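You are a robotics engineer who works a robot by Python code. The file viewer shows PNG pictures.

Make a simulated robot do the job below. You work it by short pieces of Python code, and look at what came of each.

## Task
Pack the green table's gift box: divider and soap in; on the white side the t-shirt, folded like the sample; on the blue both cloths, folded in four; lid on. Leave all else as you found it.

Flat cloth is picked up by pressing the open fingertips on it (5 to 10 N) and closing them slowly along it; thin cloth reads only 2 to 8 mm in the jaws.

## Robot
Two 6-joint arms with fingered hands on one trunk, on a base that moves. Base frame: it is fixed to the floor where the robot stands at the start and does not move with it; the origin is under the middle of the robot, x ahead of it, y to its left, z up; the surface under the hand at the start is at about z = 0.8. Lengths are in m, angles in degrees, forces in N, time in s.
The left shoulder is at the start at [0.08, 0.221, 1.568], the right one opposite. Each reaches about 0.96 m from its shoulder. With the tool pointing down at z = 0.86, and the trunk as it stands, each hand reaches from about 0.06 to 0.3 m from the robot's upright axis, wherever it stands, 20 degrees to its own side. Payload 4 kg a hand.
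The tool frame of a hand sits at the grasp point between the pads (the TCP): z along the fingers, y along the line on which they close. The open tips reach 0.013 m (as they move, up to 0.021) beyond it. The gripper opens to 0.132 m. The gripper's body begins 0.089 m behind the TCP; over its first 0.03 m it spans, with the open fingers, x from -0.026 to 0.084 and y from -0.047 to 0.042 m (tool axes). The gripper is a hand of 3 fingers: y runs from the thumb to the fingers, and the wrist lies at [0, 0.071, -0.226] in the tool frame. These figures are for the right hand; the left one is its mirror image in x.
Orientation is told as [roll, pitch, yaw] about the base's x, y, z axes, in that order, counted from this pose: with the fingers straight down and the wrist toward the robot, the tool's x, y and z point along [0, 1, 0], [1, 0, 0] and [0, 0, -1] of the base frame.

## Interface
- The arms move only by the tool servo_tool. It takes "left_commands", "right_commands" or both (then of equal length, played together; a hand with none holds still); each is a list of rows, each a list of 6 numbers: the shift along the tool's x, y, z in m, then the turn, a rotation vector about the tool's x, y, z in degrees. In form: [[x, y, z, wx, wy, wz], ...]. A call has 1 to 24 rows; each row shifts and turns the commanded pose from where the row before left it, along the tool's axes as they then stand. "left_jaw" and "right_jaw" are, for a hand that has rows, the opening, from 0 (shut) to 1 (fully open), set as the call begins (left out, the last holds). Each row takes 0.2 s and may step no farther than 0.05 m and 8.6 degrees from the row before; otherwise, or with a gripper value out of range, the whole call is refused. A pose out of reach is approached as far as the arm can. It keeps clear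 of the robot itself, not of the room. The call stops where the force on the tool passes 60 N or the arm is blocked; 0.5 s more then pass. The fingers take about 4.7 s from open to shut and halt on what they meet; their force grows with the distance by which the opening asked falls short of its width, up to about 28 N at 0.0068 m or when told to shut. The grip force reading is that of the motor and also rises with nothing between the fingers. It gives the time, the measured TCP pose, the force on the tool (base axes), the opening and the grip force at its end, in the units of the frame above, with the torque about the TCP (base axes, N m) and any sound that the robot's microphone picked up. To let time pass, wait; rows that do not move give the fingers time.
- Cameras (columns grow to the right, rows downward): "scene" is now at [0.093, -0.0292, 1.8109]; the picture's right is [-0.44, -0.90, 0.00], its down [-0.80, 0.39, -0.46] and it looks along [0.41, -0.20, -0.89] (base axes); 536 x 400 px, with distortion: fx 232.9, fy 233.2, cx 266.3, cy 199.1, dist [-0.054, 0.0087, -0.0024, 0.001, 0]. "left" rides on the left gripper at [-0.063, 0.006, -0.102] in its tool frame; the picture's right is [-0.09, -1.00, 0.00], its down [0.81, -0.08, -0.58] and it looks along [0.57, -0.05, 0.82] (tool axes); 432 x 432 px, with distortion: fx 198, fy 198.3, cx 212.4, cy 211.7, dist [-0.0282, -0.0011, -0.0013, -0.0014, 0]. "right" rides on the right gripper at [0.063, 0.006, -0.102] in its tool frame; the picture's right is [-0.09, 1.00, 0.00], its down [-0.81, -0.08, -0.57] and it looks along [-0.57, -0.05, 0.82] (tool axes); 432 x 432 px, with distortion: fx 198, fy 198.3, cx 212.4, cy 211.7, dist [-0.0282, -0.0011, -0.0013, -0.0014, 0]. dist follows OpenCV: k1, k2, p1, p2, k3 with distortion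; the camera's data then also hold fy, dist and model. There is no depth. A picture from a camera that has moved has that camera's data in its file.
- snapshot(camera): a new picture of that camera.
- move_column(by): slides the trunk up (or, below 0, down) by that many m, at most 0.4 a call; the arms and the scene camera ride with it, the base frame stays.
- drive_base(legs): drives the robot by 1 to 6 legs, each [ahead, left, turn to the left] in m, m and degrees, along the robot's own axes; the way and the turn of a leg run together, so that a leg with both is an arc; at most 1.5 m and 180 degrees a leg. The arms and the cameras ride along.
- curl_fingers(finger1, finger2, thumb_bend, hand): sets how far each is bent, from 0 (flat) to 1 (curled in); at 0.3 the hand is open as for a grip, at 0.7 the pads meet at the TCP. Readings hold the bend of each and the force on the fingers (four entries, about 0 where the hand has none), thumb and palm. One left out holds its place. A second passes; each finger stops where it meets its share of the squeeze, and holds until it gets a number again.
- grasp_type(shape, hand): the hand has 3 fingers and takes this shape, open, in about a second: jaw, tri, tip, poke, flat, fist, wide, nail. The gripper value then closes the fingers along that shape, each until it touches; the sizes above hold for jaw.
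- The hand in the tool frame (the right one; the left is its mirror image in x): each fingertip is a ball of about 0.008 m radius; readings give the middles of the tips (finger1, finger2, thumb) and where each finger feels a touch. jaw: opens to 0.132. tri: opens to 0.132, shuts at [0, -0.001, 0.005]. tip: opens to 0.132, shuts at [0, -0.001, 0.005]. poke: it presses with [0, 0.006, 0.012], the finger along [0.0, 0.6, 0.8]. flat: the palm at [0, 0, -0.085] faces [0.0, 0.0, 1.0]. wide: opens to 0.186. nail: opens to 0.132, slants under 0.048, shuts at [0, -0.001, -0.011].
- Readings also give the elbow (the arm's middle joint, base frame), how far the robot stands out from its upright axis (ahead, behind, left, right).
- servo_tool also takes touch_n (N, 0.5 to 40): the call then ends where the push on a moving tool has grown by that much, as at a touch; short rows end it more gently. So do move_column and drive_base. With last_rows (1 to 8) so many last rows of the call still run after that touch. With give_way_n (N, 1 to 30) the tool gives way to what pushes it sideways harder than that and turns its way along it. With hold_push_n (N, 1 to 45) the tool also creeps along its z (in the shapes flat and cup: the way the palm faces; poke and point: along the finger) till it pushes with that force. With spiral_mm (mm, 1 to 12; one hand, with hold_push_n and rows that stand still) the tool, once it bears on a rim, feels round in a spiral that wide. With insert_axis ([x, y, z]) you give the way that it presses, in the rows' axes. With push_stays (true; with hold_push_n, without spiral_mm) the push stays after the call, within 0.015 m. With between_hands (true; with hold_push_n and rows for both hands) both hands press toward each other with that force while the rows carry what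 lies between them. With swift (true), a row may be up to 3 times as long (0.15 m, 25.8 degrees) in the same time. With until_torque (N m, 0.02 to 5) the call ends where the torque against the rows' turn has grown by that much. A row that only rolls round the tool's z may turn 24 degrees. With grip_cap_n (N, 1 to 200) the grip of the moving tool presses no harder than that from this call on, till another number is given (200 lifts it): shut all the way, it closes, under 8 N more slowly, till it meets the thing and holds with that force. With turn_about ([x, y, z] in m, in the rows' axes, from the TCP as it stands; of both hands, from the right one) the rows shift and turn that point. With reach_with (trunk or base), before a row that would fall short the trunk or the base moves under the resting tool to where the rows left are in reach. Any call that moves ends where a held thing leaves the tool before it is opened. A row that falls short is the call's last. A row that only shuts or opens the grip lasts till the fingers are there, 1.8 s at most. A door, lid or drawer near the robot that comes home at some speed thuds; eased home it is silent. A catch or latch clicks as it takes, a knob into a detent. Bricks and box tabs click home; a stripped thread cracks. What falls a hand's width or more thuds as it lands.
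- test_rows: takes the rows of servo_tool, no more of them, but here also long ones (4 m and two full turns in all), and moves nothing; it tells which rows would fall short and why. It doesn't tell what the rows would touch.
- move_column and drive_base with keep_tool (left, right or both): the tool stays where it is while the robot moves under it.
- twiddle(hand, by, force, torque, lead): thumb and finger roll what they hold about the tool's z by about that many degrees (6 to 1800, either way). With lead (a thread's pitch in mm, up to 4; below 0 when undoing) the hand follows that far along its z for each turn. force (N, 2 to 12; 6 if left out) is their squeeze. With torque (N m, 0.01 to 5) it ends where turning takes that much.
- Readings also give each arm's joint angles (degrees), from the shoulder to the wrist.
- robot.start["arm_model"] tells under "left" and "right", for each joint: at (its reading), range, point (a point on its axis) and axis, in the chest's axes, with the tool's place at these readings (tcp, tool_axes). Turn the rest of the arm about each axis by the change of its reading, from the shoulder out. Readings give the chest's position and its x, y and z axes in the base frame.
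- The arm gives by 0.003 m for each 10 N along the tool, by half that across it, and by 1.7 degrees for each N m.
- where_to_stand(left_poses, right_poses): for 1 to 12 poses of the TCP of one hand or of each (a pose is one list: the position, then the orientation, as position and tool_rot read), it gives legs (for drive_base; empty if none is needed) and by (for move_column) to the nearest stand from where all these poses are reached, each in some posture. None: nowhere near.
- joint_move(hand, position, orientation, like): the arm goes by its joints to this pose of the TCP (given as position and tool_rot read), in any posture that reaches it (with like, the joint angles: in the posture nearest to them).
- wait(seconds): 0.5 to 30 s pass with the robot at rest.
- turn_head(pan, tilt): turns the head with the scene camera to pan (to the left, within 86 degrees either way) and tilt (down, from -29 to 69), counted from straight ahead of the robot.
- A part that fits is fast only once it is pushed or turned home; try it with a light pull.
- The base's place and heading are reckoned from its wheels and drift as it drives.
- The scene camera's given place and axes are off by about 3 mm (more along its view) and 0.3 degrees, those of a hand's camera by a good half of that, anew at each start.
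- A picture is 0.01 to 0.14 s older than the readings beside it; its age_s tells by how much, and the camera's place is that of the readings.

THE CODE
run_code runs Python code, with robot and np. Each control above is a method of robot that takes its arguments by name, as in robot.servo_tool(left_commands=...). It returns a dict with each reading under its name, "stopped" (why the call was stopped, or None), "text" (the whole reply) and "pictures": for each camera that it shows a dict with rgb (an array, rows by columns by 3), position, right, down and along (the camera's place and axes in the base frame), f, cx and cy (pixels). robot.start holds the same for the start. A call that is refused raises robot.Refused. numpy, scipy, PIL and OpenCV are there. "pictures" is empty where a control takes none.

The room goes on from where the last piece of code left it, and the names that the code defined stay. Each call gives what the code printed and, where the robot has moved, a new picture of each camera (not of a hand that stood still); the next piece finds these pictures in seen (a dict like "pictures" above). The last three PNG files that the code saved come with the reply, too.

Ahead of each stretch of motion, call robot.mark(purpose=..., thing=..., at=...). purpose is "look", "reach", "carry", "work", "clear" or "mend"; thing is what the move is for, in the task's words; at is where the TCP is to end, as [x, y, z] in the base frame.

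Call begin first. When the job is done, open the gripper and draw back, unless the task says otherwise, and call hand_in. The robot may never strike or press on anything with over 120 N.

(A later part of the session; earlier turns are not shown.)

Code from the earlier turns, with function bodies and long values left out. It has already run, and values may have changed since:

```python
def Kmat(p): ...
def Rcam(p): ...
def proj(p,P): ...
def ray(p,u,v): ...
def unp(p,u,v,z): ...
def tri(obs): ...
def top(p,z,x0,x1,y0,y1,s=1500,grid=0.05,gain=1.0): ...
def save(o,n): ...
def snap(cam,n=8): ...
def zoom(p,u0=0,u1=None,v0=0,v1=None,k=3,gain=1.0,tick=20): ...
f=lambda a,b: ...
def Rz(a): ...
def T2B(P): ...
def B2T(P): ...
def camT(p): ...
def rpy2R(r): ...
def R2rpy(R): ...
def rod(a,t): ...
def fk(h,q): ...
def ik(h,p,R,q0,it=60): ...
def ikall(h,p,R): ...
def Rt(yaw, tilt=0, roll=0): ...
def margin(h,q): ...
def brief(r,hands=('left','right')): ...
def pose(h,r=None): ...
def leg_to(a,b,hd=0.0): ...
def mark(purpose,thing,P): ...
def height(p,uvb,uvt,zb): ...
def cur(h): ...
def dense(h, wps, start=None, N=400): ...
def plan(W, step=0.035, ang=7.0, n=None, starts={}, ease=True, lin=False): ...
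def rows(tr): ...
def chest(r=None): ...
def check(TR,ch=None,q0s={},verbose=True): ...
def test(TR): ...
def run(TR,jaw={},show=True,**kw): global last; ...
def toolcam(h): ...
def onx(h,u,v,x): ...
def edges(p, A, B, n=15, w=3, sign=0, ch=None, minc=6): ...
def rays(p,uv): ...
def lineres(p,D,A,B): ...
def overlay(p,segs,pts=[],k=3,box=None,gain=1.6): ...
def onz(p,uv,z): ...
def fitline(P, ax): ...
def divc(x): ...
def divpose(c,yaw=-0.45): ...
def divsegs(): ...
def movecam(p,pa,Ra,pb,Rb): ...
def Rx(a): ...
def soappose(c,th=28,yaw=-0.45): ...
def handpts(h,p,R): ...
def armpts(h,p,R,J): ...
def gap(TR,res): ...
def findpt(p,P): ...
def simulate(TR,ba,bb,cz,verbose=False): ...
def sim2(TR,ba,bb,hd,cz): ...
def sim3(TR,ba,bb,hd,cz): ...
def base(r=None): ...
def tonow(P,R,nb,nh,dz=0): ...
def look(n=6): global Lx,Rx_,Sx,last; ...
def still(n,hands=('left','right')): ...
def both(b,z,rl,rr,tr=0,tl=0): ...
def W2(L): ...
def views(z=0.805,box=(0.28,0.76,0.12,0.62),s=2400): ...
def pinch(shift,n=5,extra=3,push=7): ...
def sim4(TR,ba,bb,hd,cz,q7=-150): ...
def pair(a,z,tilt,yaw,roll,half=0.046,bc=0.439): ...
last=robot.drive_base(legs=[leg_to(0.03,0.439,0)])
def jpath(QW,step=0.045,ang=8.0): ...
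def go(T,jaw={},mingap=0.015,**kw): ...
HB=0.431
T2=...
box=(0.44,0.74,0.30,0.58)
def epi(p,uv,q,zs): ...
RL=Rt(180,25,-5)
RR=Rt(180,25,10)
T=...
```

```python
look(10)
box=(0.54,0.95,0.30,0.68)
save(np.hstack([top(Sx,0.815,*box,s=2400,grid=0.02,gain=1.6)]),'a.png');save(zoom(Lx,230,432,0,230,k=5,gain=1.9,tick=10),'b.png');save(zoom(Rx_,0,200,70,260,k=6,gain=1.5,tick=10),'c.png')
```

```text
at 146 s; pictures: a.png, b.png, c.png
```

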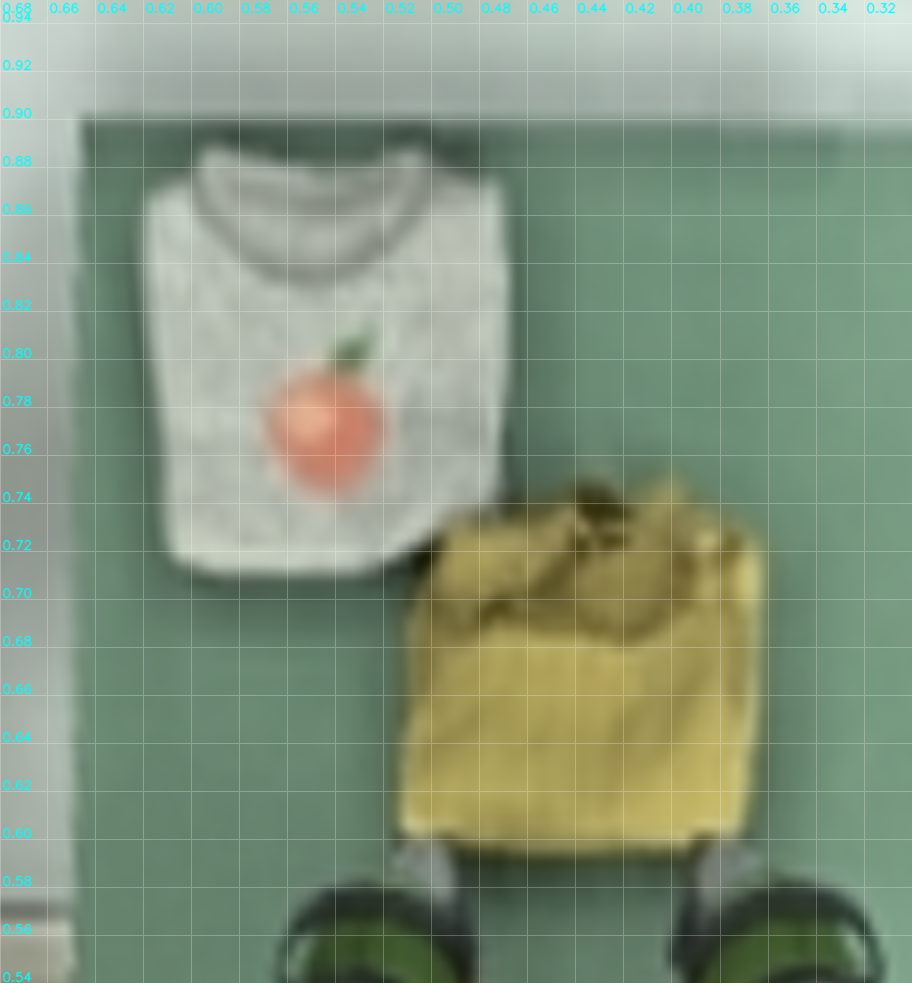

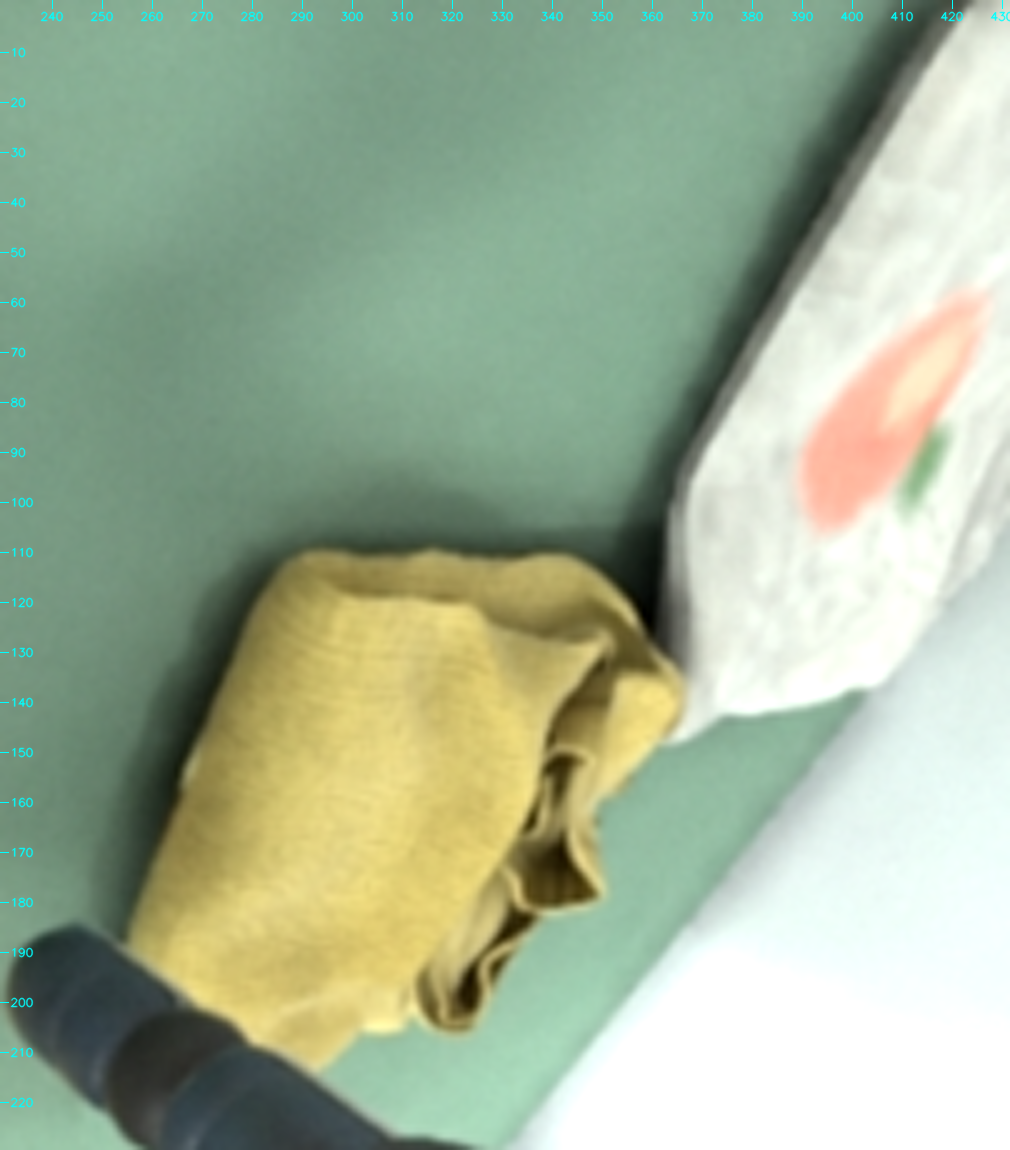

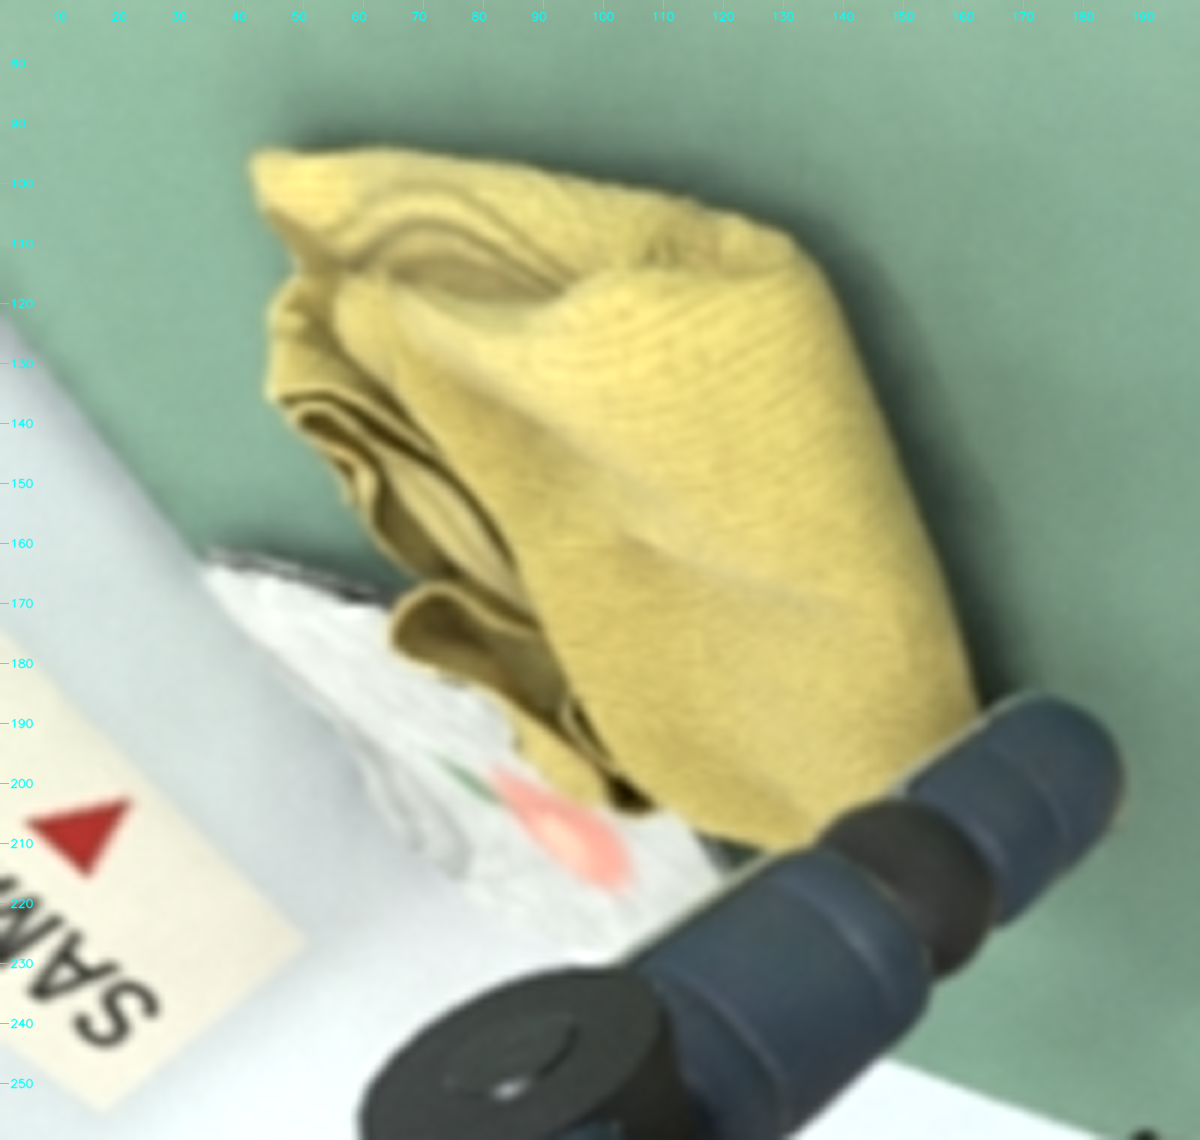

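```python
HB=0.436
T=plan(W2([pair(0.585,0.86,25,180,10,0.046,HB),pair(0.605,0.829,25,180,10,0.046,HB)]),step=0.022)
mark('reach','t-shirt',[0.605,0.39,0.826])
go(T,jaw={'left':0.27,'right':0.27},mingap=0.008)
for h in ('left','right'):
    p,R=cur(h);print(p+np.array(last[h+'_fingertips'])@R.T)
look(3);save(zoom(Rx_,20,380,40,330,k=3,gain=1.7),'b.png');save(zoom(Lx,60,420,40,330,k=3,gain=1.9),'c.png')
```

```text
t 147.7 stopped None base [0.0313 0.4459] -0.2 chest z 1.4474
  left [0.6041 0.481  0.8293] [  10.4   24.7 -179.9] F [ 1.3 -0.1  0. ] Tq [-0.01  0.16 -0.04] open 0.0351 grip 0.0 ff [0.1, 0.1, 0.1, 0.1, 0.0, 0.1] q [-23.4, -1.9, 0.0, 86.6, -35.3, -23.9, -130.5]
  right [0.605  0.3898 0.8295] [ -10.    25.1 -179.8] F [-0.7  1.3 -1.1] Tq [-0.14 -0.17 -0.12] open 0.0355 grip 0.1 ff [0.0, 0.0, 0.0, 0.1, 0.0, 0.0] q [-20.8, -2.8, 0.0, 87.5, -30.2, -22.1, -136.8]
   + left joints allow a turn about the tool's z of [0.0, -330.0]
   + right joints allow a turn about the tool's z of [330.0, 0.0]
[[0.5836 0.4925 0.8119]
 [0.582  0.4677 0.8167]
 [0.6297 0.4798 0.8369]]
[[0.585  0.3788 0.8122]
 [0.5828 0.4024 0.8161]
 [0.6309 0.3907 0.837 ]]
at 148 s; pictures: scene, right, left, b.png, c.png
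```

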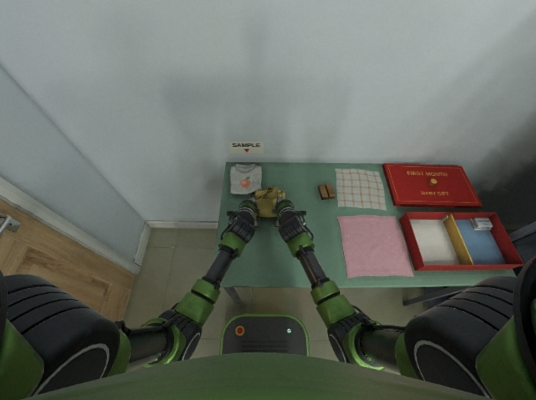

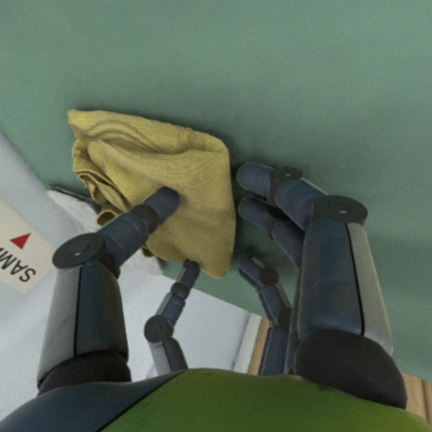

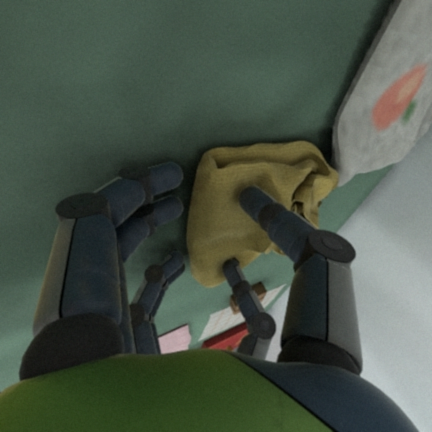

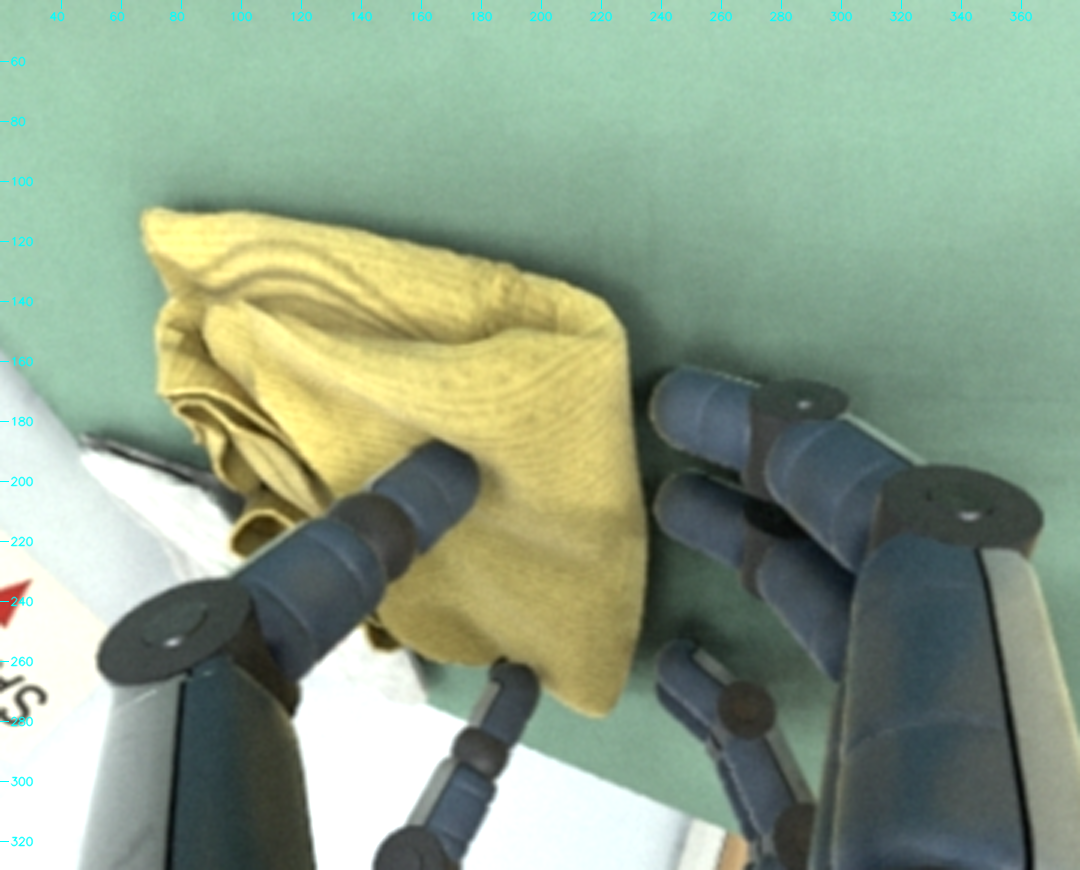

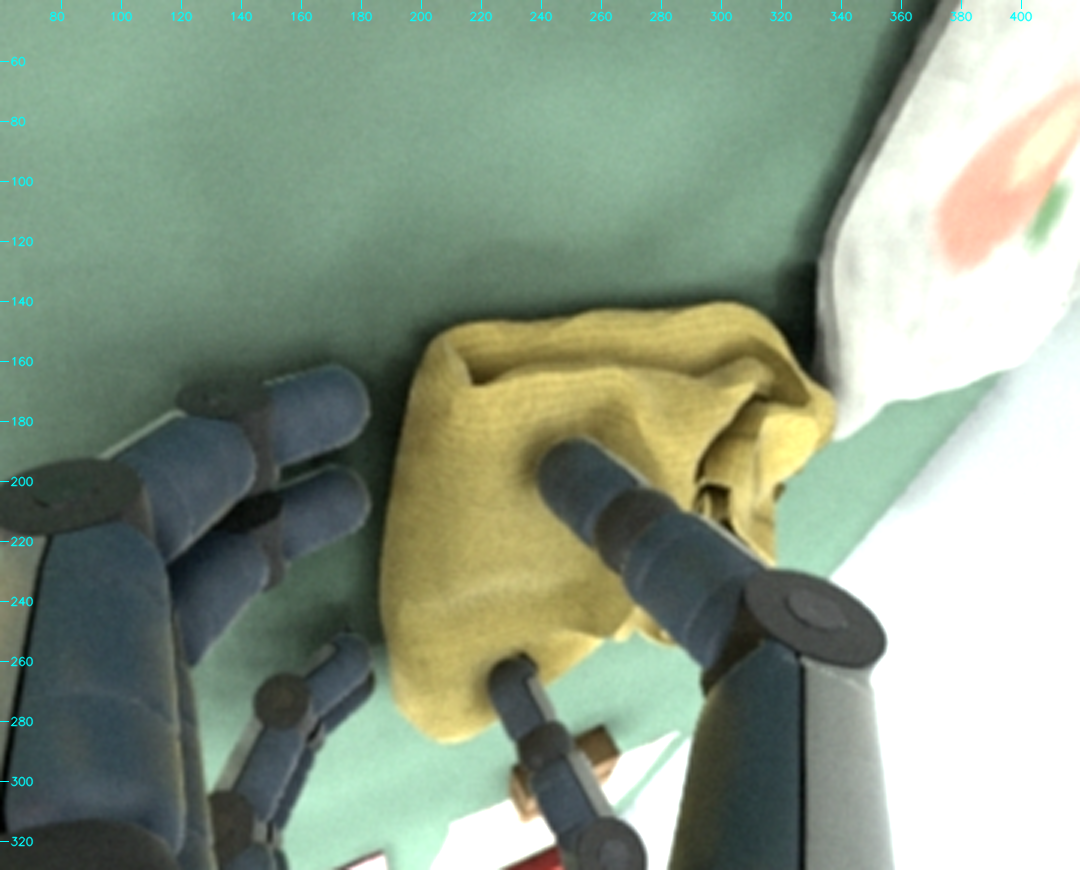

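```python
import inspect
look(3)
brief(last)
save(zoom(Sx,120,420,120,360,3),'a.png')
save(zoom(Lx,0,432,0,432,2),'b.png')
save(zoom(Rx_,0,432,0,432,2),'c.png')
```

```text
t 147.7 stopped None base [0.0313 0.4459] -0.2 chest z 1.4474
  left [0.6041 0.481  0.8293] [  10.4   24.7 -179.9] F [ 1.3 -0.1  0. ] Tq [-0.01  0.16 -0.04] open 0.0351 grip 0.0 ff [0.1, 0.1, 0.1, 0.1, 0.0, 0.1] q [-23.4, -1.9, 0.0, 86.6, -35.3, -23.9, -130.5]
  right [0.605  0.3898 0.8295] [ -10.    25.1 -179.8] F [-0.7  1.3 -1.1] Tq [-0.14 -0.17 -0.12] open 0.0355 grip 0.1 ff [0.0, 0.0, 0.0, 0.1, 0.0, 0.0] q [-20.8, -2.8, 0.0, 87.5, -30.2, -22.1, -136.8]
   + left joints allow a turn about the tool's z of [0.0, -330.0]
   + right joints allow a turn about the tool's z of [330.0, 0.0]
at 148 s; pictures: a.png, b.png, c.png
```

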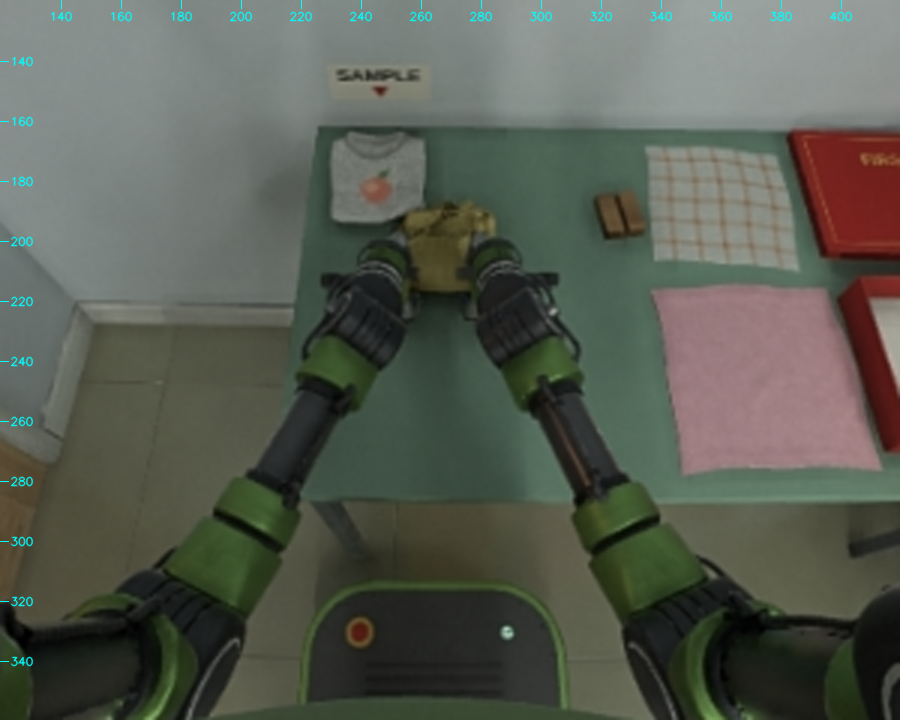

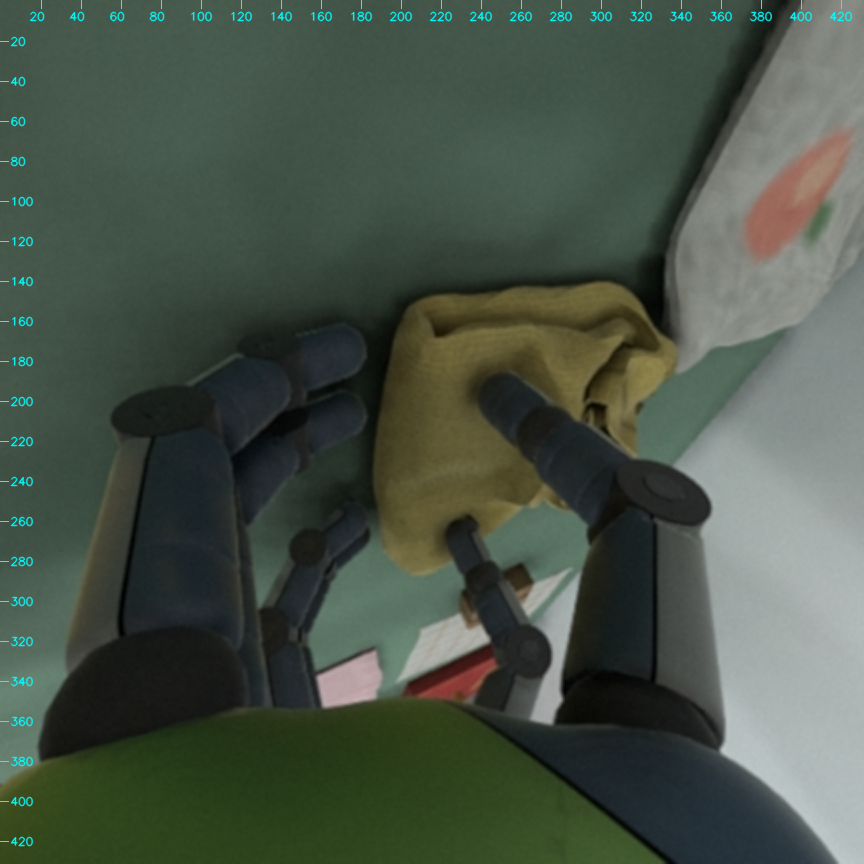

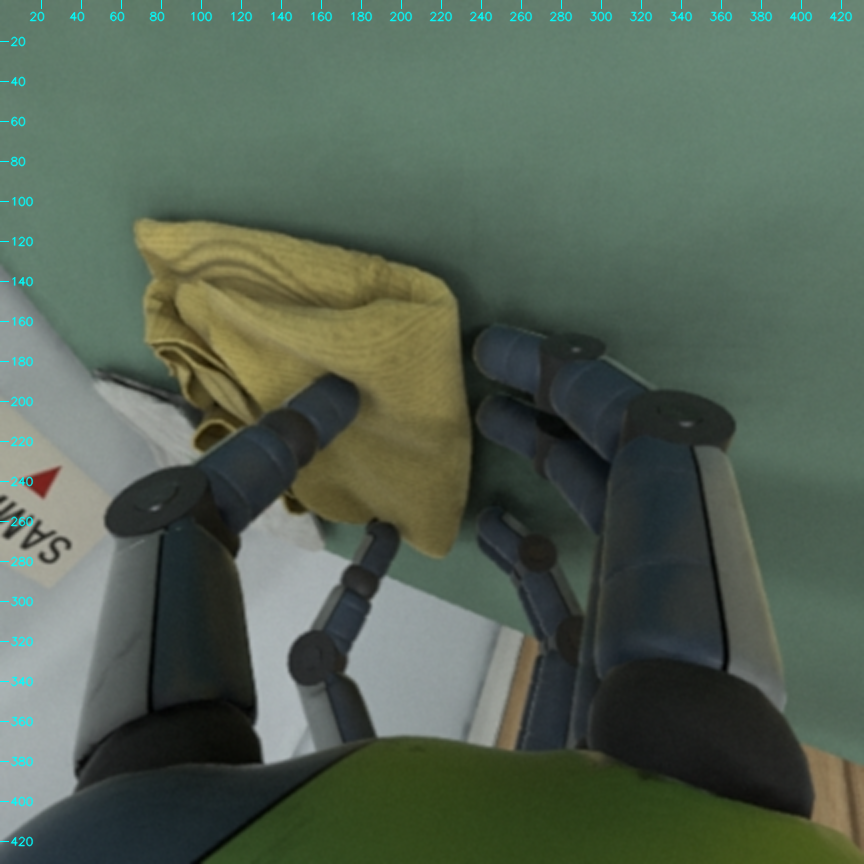

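```python
mark('reach','t-shirt',[0.613,0.436,0.819])
T={}
for h in ('left','right'):
    p,R=cur(h)
    tr=[(p,R)]
    for fa,fz in [(0.0,0.3),(0.15,0.5),(0.35,0.65),(0.55,0.8),(0.8,0.92),(1,1),(1,1),(1,1),(1,1)]:
        tr.append((p+np.array([0.008*fa,0,(0.819-p[2])*fz]),R))
    T[h]=tr
run(T,jaw={'left':0,'right':0})
look(3)
save(zoom(Sx,200,340,150,260,6),'a.png')
save(zoom(Lx,60,400,100,360,3),'b.png')
save(zoom(Rx_,30,370,80,340,3),'c.png')
```

```text
t 150.1 stopped None base [0.0313 0.4459] -0.2 chest z 1.4474
  left [0.6126 0.4811 0.8193] [  10.4   24.8 -179.9] F [ 0.2 -0.   1.7] Tq [-0.06  0.05 -0.1 ] open 0.0016 grip 27.9 ff [0.0, 0.0, 0.0, 0.1, 0.0, 0.0] q [-22.8, -0.3, 0.0, 83.1, -36.9, -22.0, -128.8]
  right [0.6132 0.3899 0.8196] [-10.   25.1 179.7] F [-1.8  1.   1.4] Tq [-0.04 -0.2  -0.06] open 0.0047 grip 27.7 ff [0.0, 0.0, 0.0, 0.0, 0.1, 0.0] q [-20.6, -1.2, 0.0, 84.1, -33.2, -20.7, -133.5]
   + left_mean force [-0.18, 0.1, 2.51]
   + right_mean force [-1.09, 1.46, 2.27]
   + left joints allow a turn about the tool's z of [0.0, -330.0]
   + right joints allow a turn about the tool's z of [330.0, 0.0]
at 150 s; pictures: scene, right, left, a.png, b.png, c.png
```

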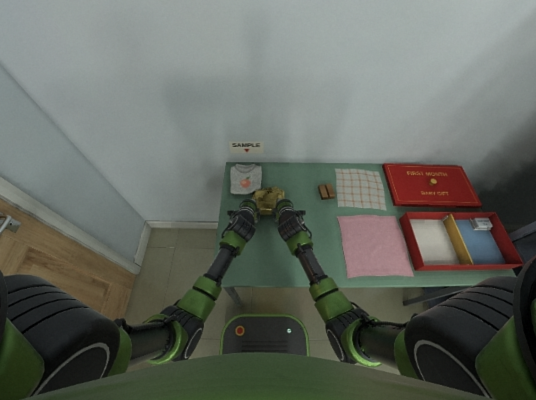

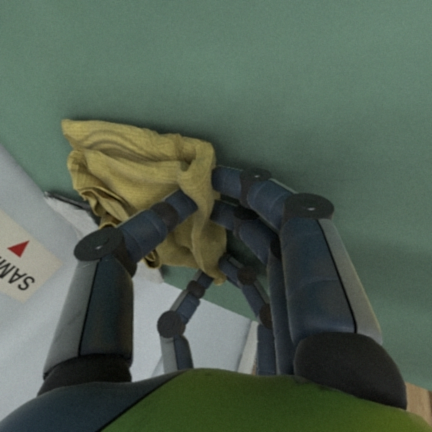

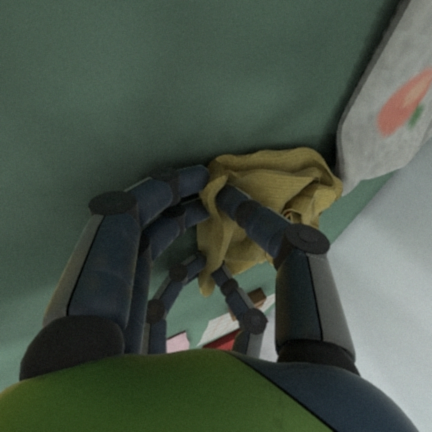

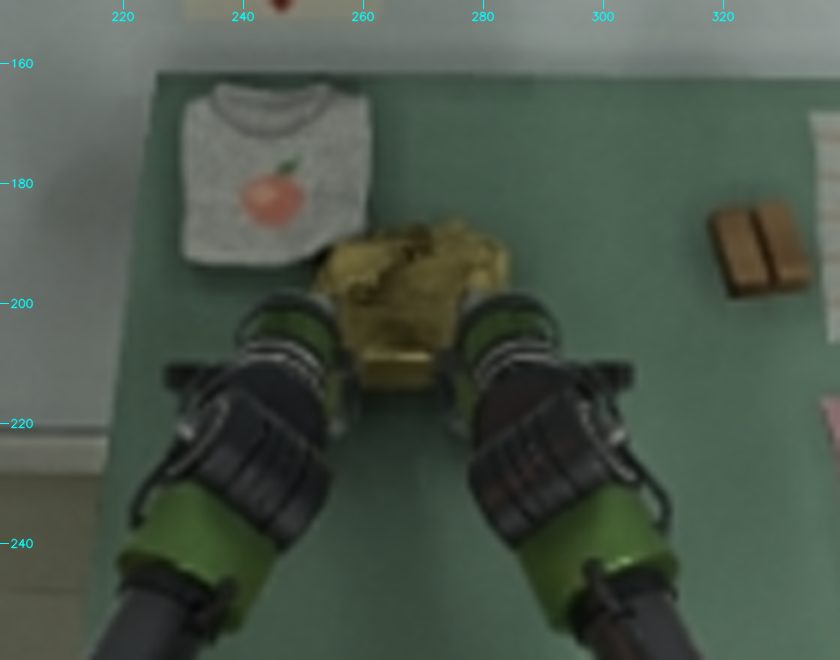

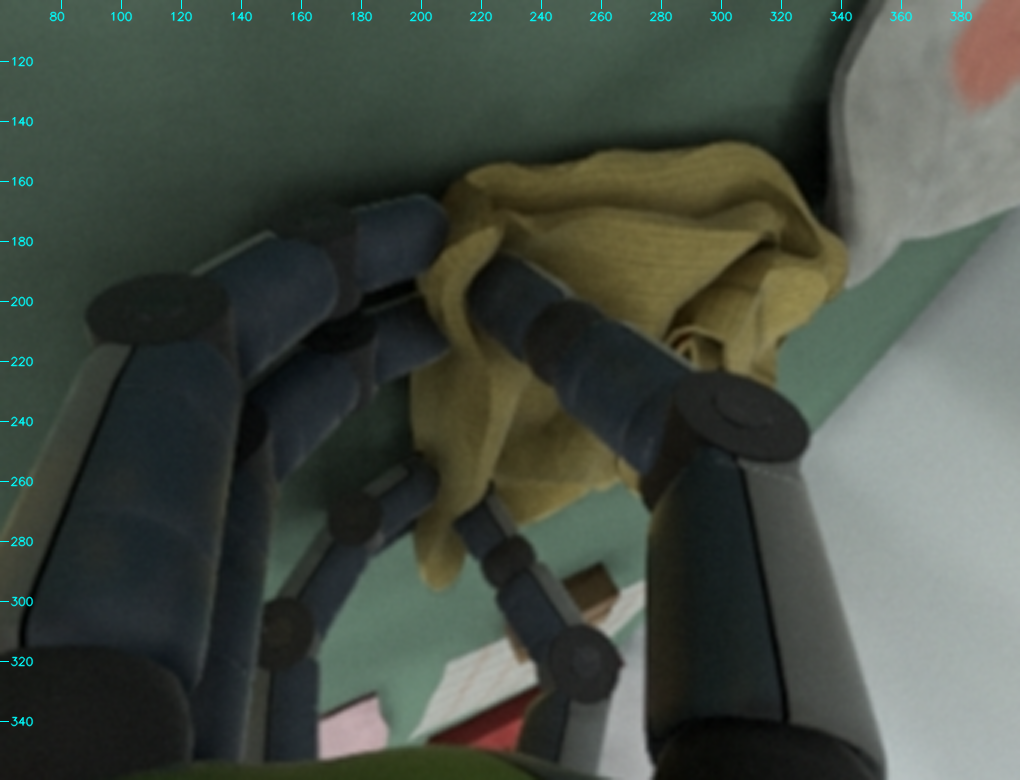

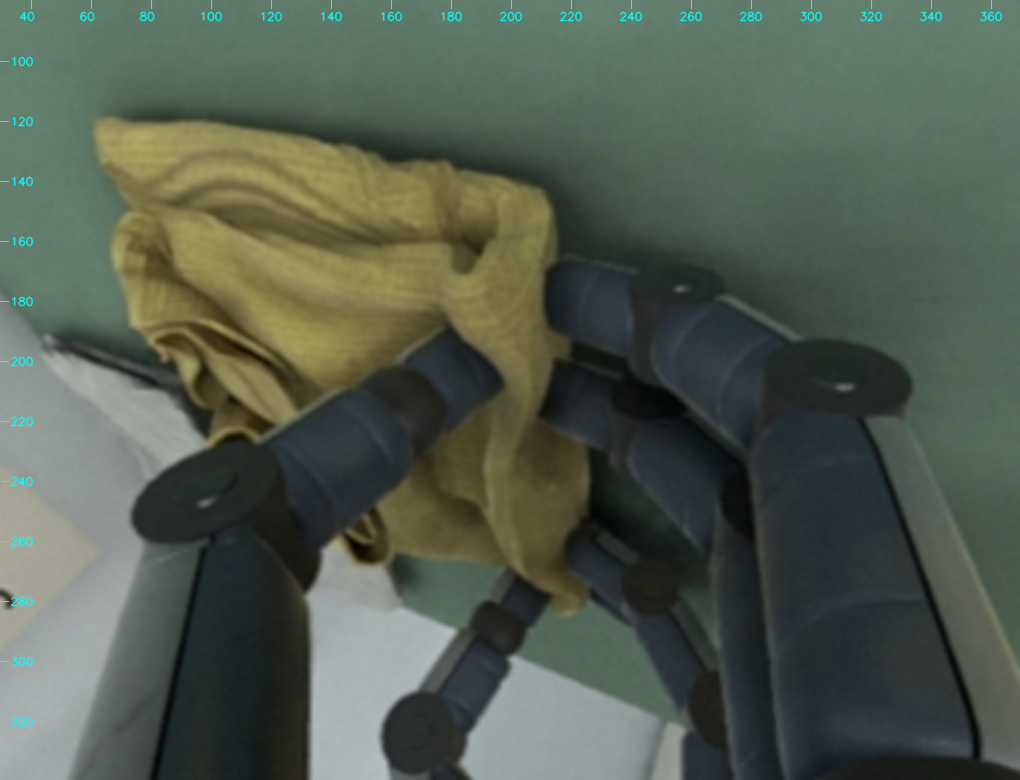

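```python
bc=0.4355
W=W2([pair(0.585,0.84,22,180,10,0.0456,bc),pair(0.53,0.92,15,180,10,0.0456,bc),pair(0.46,1.01,8,180,10,0.0456,bc),pair(0.43,1.06,5,180,10,0.0456,bc)])
T=plan(W,step=0.025)
res=check(T); print(gap(T,res)); test(T)
print({k:last[k] for k in last if 'tip' in k.lower()})
```

```text
left n 14 min margin 8 max dq 6 max err 0.0000 qend [ -32.   -6.  139.  -16.  -89. -150.] wrist [0.34  0.52  1.275] elbow [0.107 0.669 1.071]
right n 14 min margin 6 max dq 6 max err 0.0000 qend [ -29.   -8.  141.  -13.  -88. -153.] wrist [0.34  0.351 1.275] elbow [0.097 0.218 1.071]
[0.031 0.031 0.031 0.031 0.031 0.031 0.031 0.031 0.031 0.031 0.031 0.031 0.031 0.031 0.031]
every row is in reach
left fingertips at the last pose, as now bent (base frame): [[0.587, 0.274, 1.051], [0.579, 0.252, 1.055], [0.6, 0.255, 1.056]]
right fingertips at the last pose, as now bent (base frame): [[0.541, 0.169, 1.053], [0.553, 0.19, 1.056], [0.564, 0.172, 1.058]]
{'left_fingertips': [[-0.0129, 0.01, 0.0041], [0.0124, 0.0068, 0.0055], [0.0001, -0.0109, 0.0042]], 'right_fingertips': [[0.0116, 0.0087, 0.0049], [-0.0116, 0.0049, 0.0052], [-0.0006, -0.014, 0.0047]]}
at 150 s; pictures: scene
```

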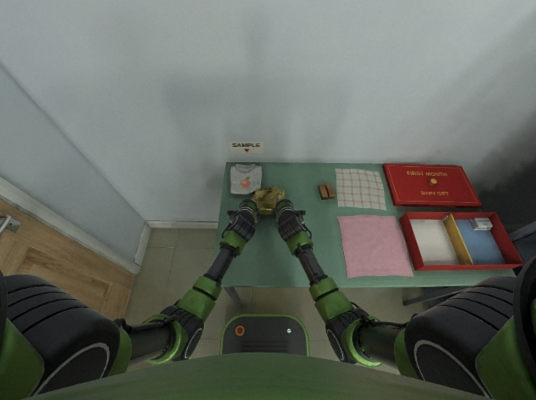

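```python
W=W2([pair(0.585,0.838,23,180,10,0.0456,bc),pair(0.535,0.91,18,180,10,0.0456,bc),pair(0.475,1.0,12,180,10,0.0456,bc),pair(0.45,1.055,10,180,10,0.0456,bc)])
T=plan(W,step=0.022)
mark('carry','t-shirt',[0.45,bc,1.055])
go(T)
look(3)
save(zoom(Sx,200,340,150,290,6),'a.png')
save(zoom(Lx,60,400,60,360,3),'b.png')
save(zoom(Rx_,30,370,60,360,3),'c.png')
```

```text
t 154.0 stopped None base [0.0313 0.4459] -0.2 chest z 1.4474
  left [0.4493 0.4812 1.0541] [ 10.   10.1 179.6] F [ 1.  -0.2 -0.8] Tq [-0.06  0.09 -0.1 ] open 0.0008 grip 28.1 ff [0.0, 0.1, 0.0, 0.0, 0.0, 0.0] q [-32.4, -8.5, 0.0, 138.3, -17.4, -81.5, -150.1]
  right [0.4501 0.3886 1.0541] [-10.2  10.2 180. ] F [-0.2  1.2 -0.1] Tq [-0.12 -0.01 -0.05] open 0.0055 grip 27.9 ff [0.0, 0.1, 0.0, 0.0, 0.0, 0.0] q [-28.8, -10.0, 0.0, 139.7, -14.6, -80.3, -152.6]
   + left joints allow a turn about the tool's z of [20.0, -50.0]
   + right joints allow a turn about the tool's z of [60.0, -10.0]
at 154 s; pictures: scene, right, left, a.png, b.png, c.png
```

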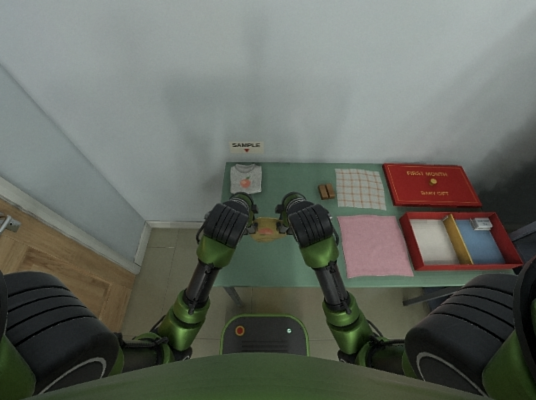

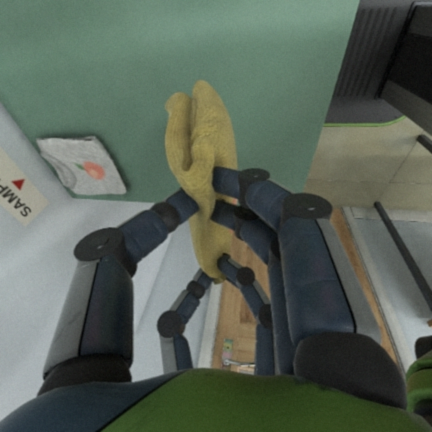

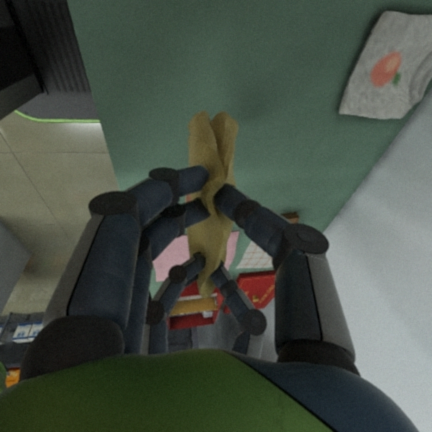

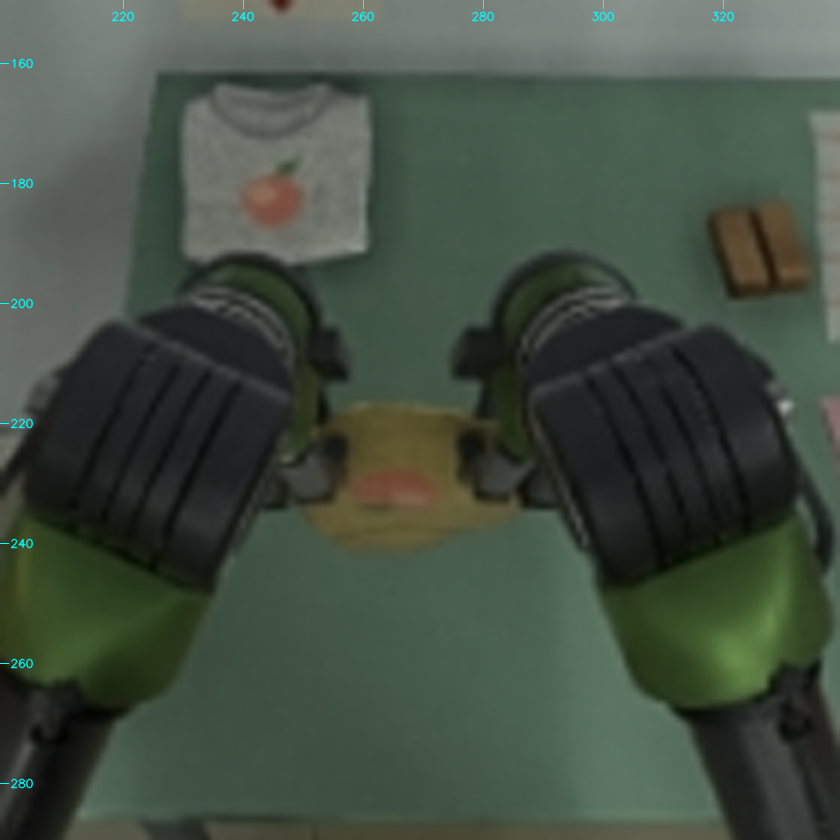

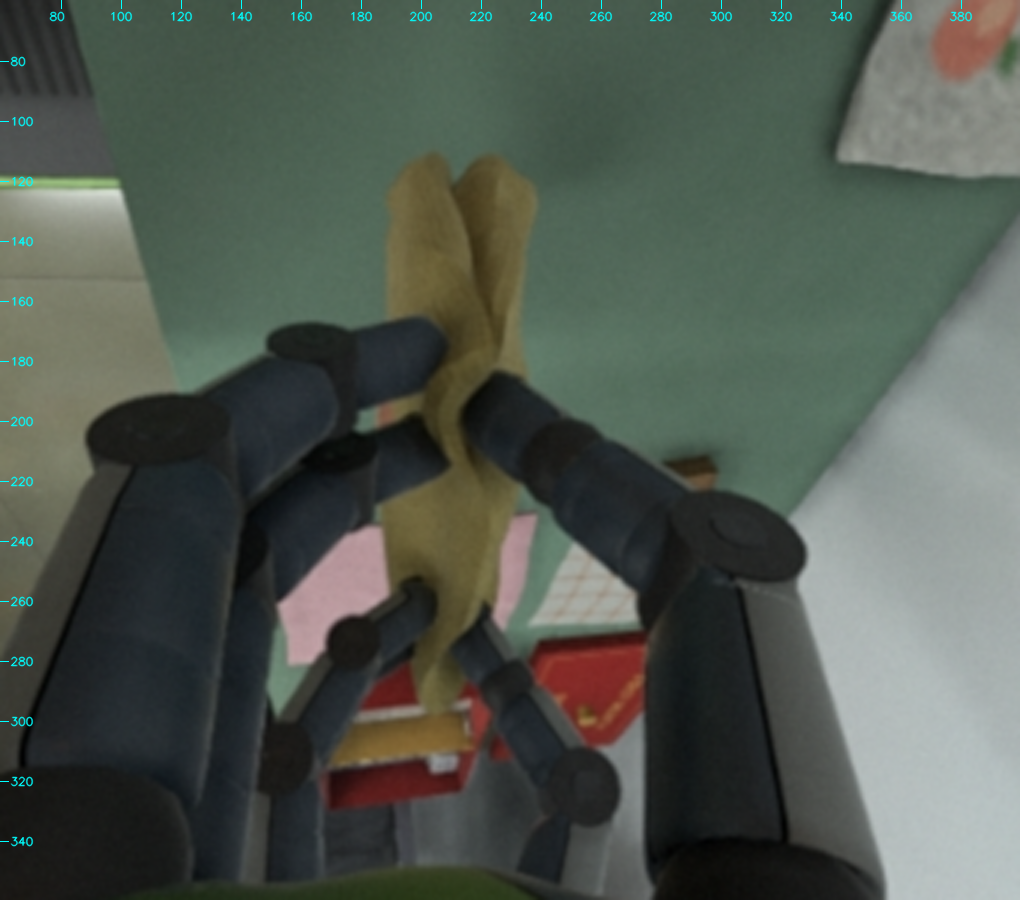

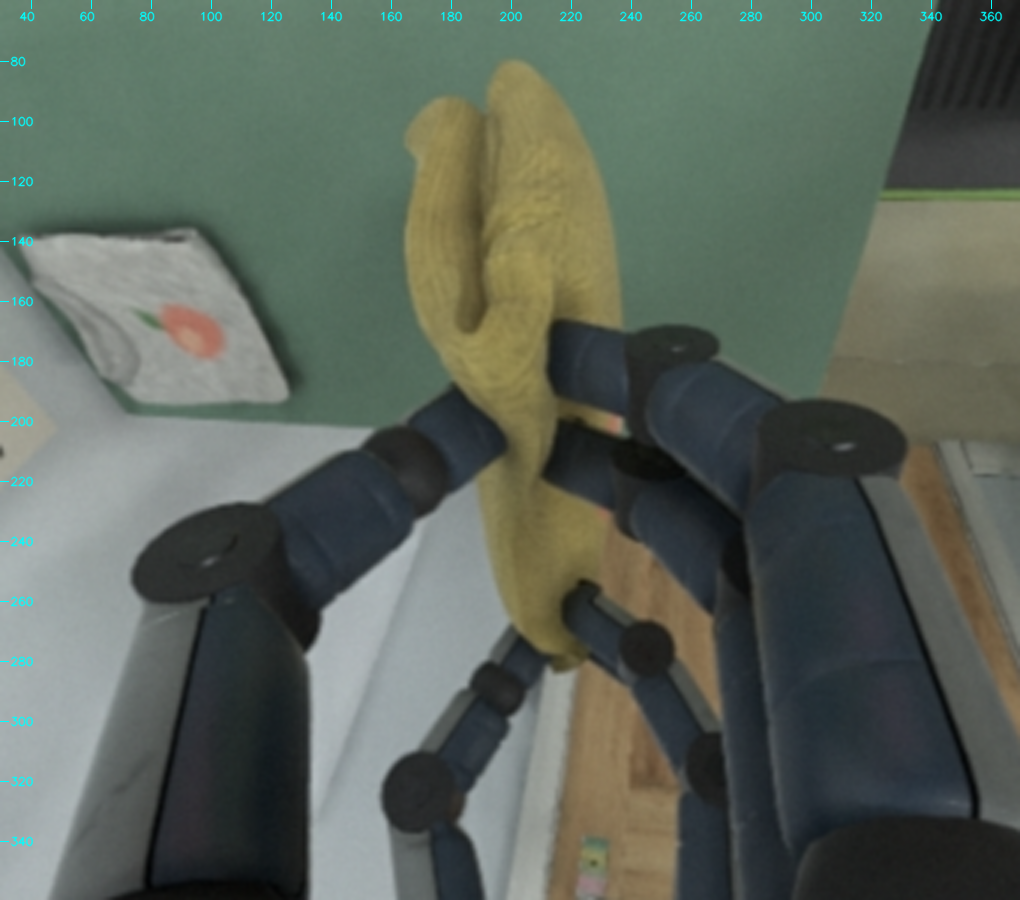

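```python
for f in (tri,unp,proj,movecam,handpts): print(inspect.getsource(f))
def onA(p,u,v,a):
    A=unp(p,u,v,0.8);B=unp(p,u,v,1.2);t=(a-A[0])/(B[0]-A[0]);return A+t*(B-A)
def onB(p,u,v,b):
    o=np.array(p['position']);A=unp(p,u,v,o[2]-0.05);t=(b-o[1])/(A[1]-o[1]);return o+t*(A-o)
for a in (0.425,0.435,0.445): print(a,onA(Sx,265,241.5,a).round(3),onA(Sx,265,230.5,a).round(3))
# corners
for b in (0.365,0.37,0.375): print('R',b,onB(Rx_,200,82,b).round(3),onB(Rx_,180,93,b).round(3))
for b in (0.50,0.505,0.51): print('L',b,onB(Lx,203,112,b).round(3),onB(Lx,223,112,b).round(3))
# knuckles of right hand
pR,RR=cur('right');pL,RL=cur('left')
for nm,(u,v),(u2,v2) in [('thumb',(100,247),(255,322)),('f',(308,207),(156,312))]:
    X=tri([(Rx_,u,v),(Lx,u2,v2)]);print(nm,X, RR.T@(np.array(X[0] if isinstance(X,tuple) else X)-pR))
```

```text
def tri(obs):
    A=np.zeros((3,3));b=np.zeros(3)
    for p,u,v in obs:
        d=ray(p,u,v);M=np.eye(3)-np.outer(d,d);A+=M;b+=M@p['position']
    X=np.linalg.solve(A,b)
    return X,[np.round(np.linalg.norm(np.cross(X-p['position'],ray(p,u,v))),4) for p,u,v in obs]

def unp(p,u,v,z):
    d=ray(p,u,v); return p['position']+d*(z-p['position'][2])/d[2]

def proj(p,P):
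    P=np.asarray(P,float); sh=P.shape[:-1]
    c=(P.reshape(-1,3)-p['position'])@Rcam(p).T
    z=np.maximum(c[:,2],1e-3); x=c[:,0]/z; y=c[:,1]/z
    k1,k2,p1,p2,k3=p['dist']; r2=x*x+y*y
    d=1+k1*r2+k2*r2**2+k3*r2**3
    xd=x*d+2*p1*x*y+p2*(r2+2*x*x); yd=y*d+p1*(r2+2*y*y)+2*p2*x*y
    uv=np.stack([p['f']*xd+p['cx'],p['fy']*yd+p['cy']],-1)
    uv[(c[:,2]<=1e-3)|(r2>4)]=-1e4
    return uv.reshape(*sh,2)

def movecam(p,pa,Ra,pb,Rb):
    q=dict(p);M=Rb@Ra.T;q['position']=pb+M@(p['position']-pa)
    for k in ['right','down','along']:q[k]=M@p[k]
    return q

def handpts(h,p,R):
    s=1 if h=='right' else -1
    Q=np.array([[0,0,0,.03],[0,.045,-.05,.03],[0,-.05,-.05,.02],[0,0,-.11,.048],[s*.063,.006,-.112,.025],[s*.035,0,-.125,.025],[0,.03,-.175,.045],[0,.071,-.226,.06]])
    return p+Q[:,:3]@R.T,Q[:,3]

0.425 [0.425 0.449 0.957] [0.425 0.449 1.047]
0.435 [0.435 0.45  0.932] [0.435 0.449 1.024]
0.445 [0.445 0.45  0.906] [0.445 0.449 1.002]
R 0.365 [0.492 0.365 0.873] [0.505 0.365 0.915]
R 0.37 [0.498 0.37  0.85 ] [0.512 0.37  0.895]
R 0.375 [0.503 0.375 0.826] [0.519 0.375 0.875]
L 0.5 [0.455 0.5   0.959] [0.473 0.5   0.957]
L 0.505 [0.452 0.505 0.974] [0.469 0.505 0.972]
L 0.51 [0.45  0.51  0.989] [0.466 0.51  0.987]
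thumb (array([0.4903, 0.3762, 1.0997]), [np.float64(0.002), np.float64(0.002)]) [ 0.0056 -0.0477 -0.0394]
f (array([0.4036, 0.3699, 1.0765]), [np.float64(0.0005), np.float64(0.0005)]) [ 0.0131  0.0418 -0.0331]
at 154 s; pictures: none, as the robot has not moved
```

```python
bw=-0.235
def layW(bw): return W2([pair(a,z,t,180,10,0.046,bw) for a,z,t in [(0.392,1.054,10),(0.382,0.99,10),(0.41,0.95,10),(0.46,0.908,10),(0.51,0.872,10),(0.55,0.85,10)]])
Wl=layW(bw)
for ba in (-0.03,0.0): sim4(Wl,ba,-0.228,0,1.4474)
```

```text
-0.03 -0.228 0 1.4474
[[ -31   -7  137  -16  -81 -151    0  -28   -8  138  -14  -81 -153    0]
 [ -32  -14  131  -18  -69 -146    0  -29  -15  132  -16  -68 -149    0]
 [ -29  -12  122  -17  -62 -147    0  -27  -13  123  -15  -61 -149    0]
 [ -25   -6  110  -14  -55 -149    0  -23   -7  111  -12  -54 -152    0]
 [ -22    0   97  -13  -48 -151    0  -20   -1   98  -10  -47 -154    0]
 [ -20    6   86  -11  -43 -152    0  -18    5   87   -9  -43 -155    0]]
[0.032 0.032 0.032 0.032 0.032 0.032]
0.0 -0.228 0 1.4474
[[ -35  -11  141  -19  -82 -148    0  -32  -13  142  -17  -81 -150    0]
 [ -36  -18  134  -21  -70 -142    0  -33  -19  135  -19  -68 -145    0]
 [ -32  -16  126  -20  -63 -143    0  -29  -17  127  -17  -61 -146    0]
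 [ -27  -10  114  -17  -55 -146    0  -25  -12  115  -14  -54 -149    0]
 [ -24   -4  101  -14  -48 -149    0  -21   -5  102  -12  -48 -152    0]
 [ -21    2   92  -13  -44 -151    0  -19    1   92  -11  -43 -154    0]]
[0.032 0.032 0.032 0.032 0.032 0.032]
at 154 s; pictures: none, as the robot has not moved
```

```python
mark('carry','t-shirt',[0.39,-0.235,1.054])
last=robot.drive_base(legs=[leg_to(-0.028,-0.226,0)])
brief(last)
look(4)
save(zoom(Sx,200,380,140,290,5),'a.png')
save(zoom(Lx,0,432,0,432,2),'b.png')
save(zoom(Rx_,0,432,0,432,2),'c.png')
```

```text
t 158.5 stopped None base [-0.0312 -0.2142] -0.4 chest z 1.4474
  left [ 0.3859 -0.1807  1.0539] [  9.9  10.  179.2] F [ 0.8 -0.4 -0.6] Tq [-0.02  0.08 -0.07] open 0.0008 grip 28.0 ff [0.0, 0.1, 0.0, 0.0, 0.0, 0.0] q [-32.4, -8.4, 0.0, 138.3, -17.4, -81.5, -150.2]
  right [ 0.3858 -0.2734  1.0539] [-10.2  10.2 179.6] F [-0.2  0.1 -0.3] Tq [ 0.05 -0.02  0.02] open 0.0055 grip 28.0 ff [0.0, 0.0, 0.0, 0.0, 0.0, 0.1] q [-28.8, -10.0, 0.0, 139.6, -14.6, -80.3, -152.7]
at 158 s; pictures: scene, right, left, a.png, b.png, c.png
```

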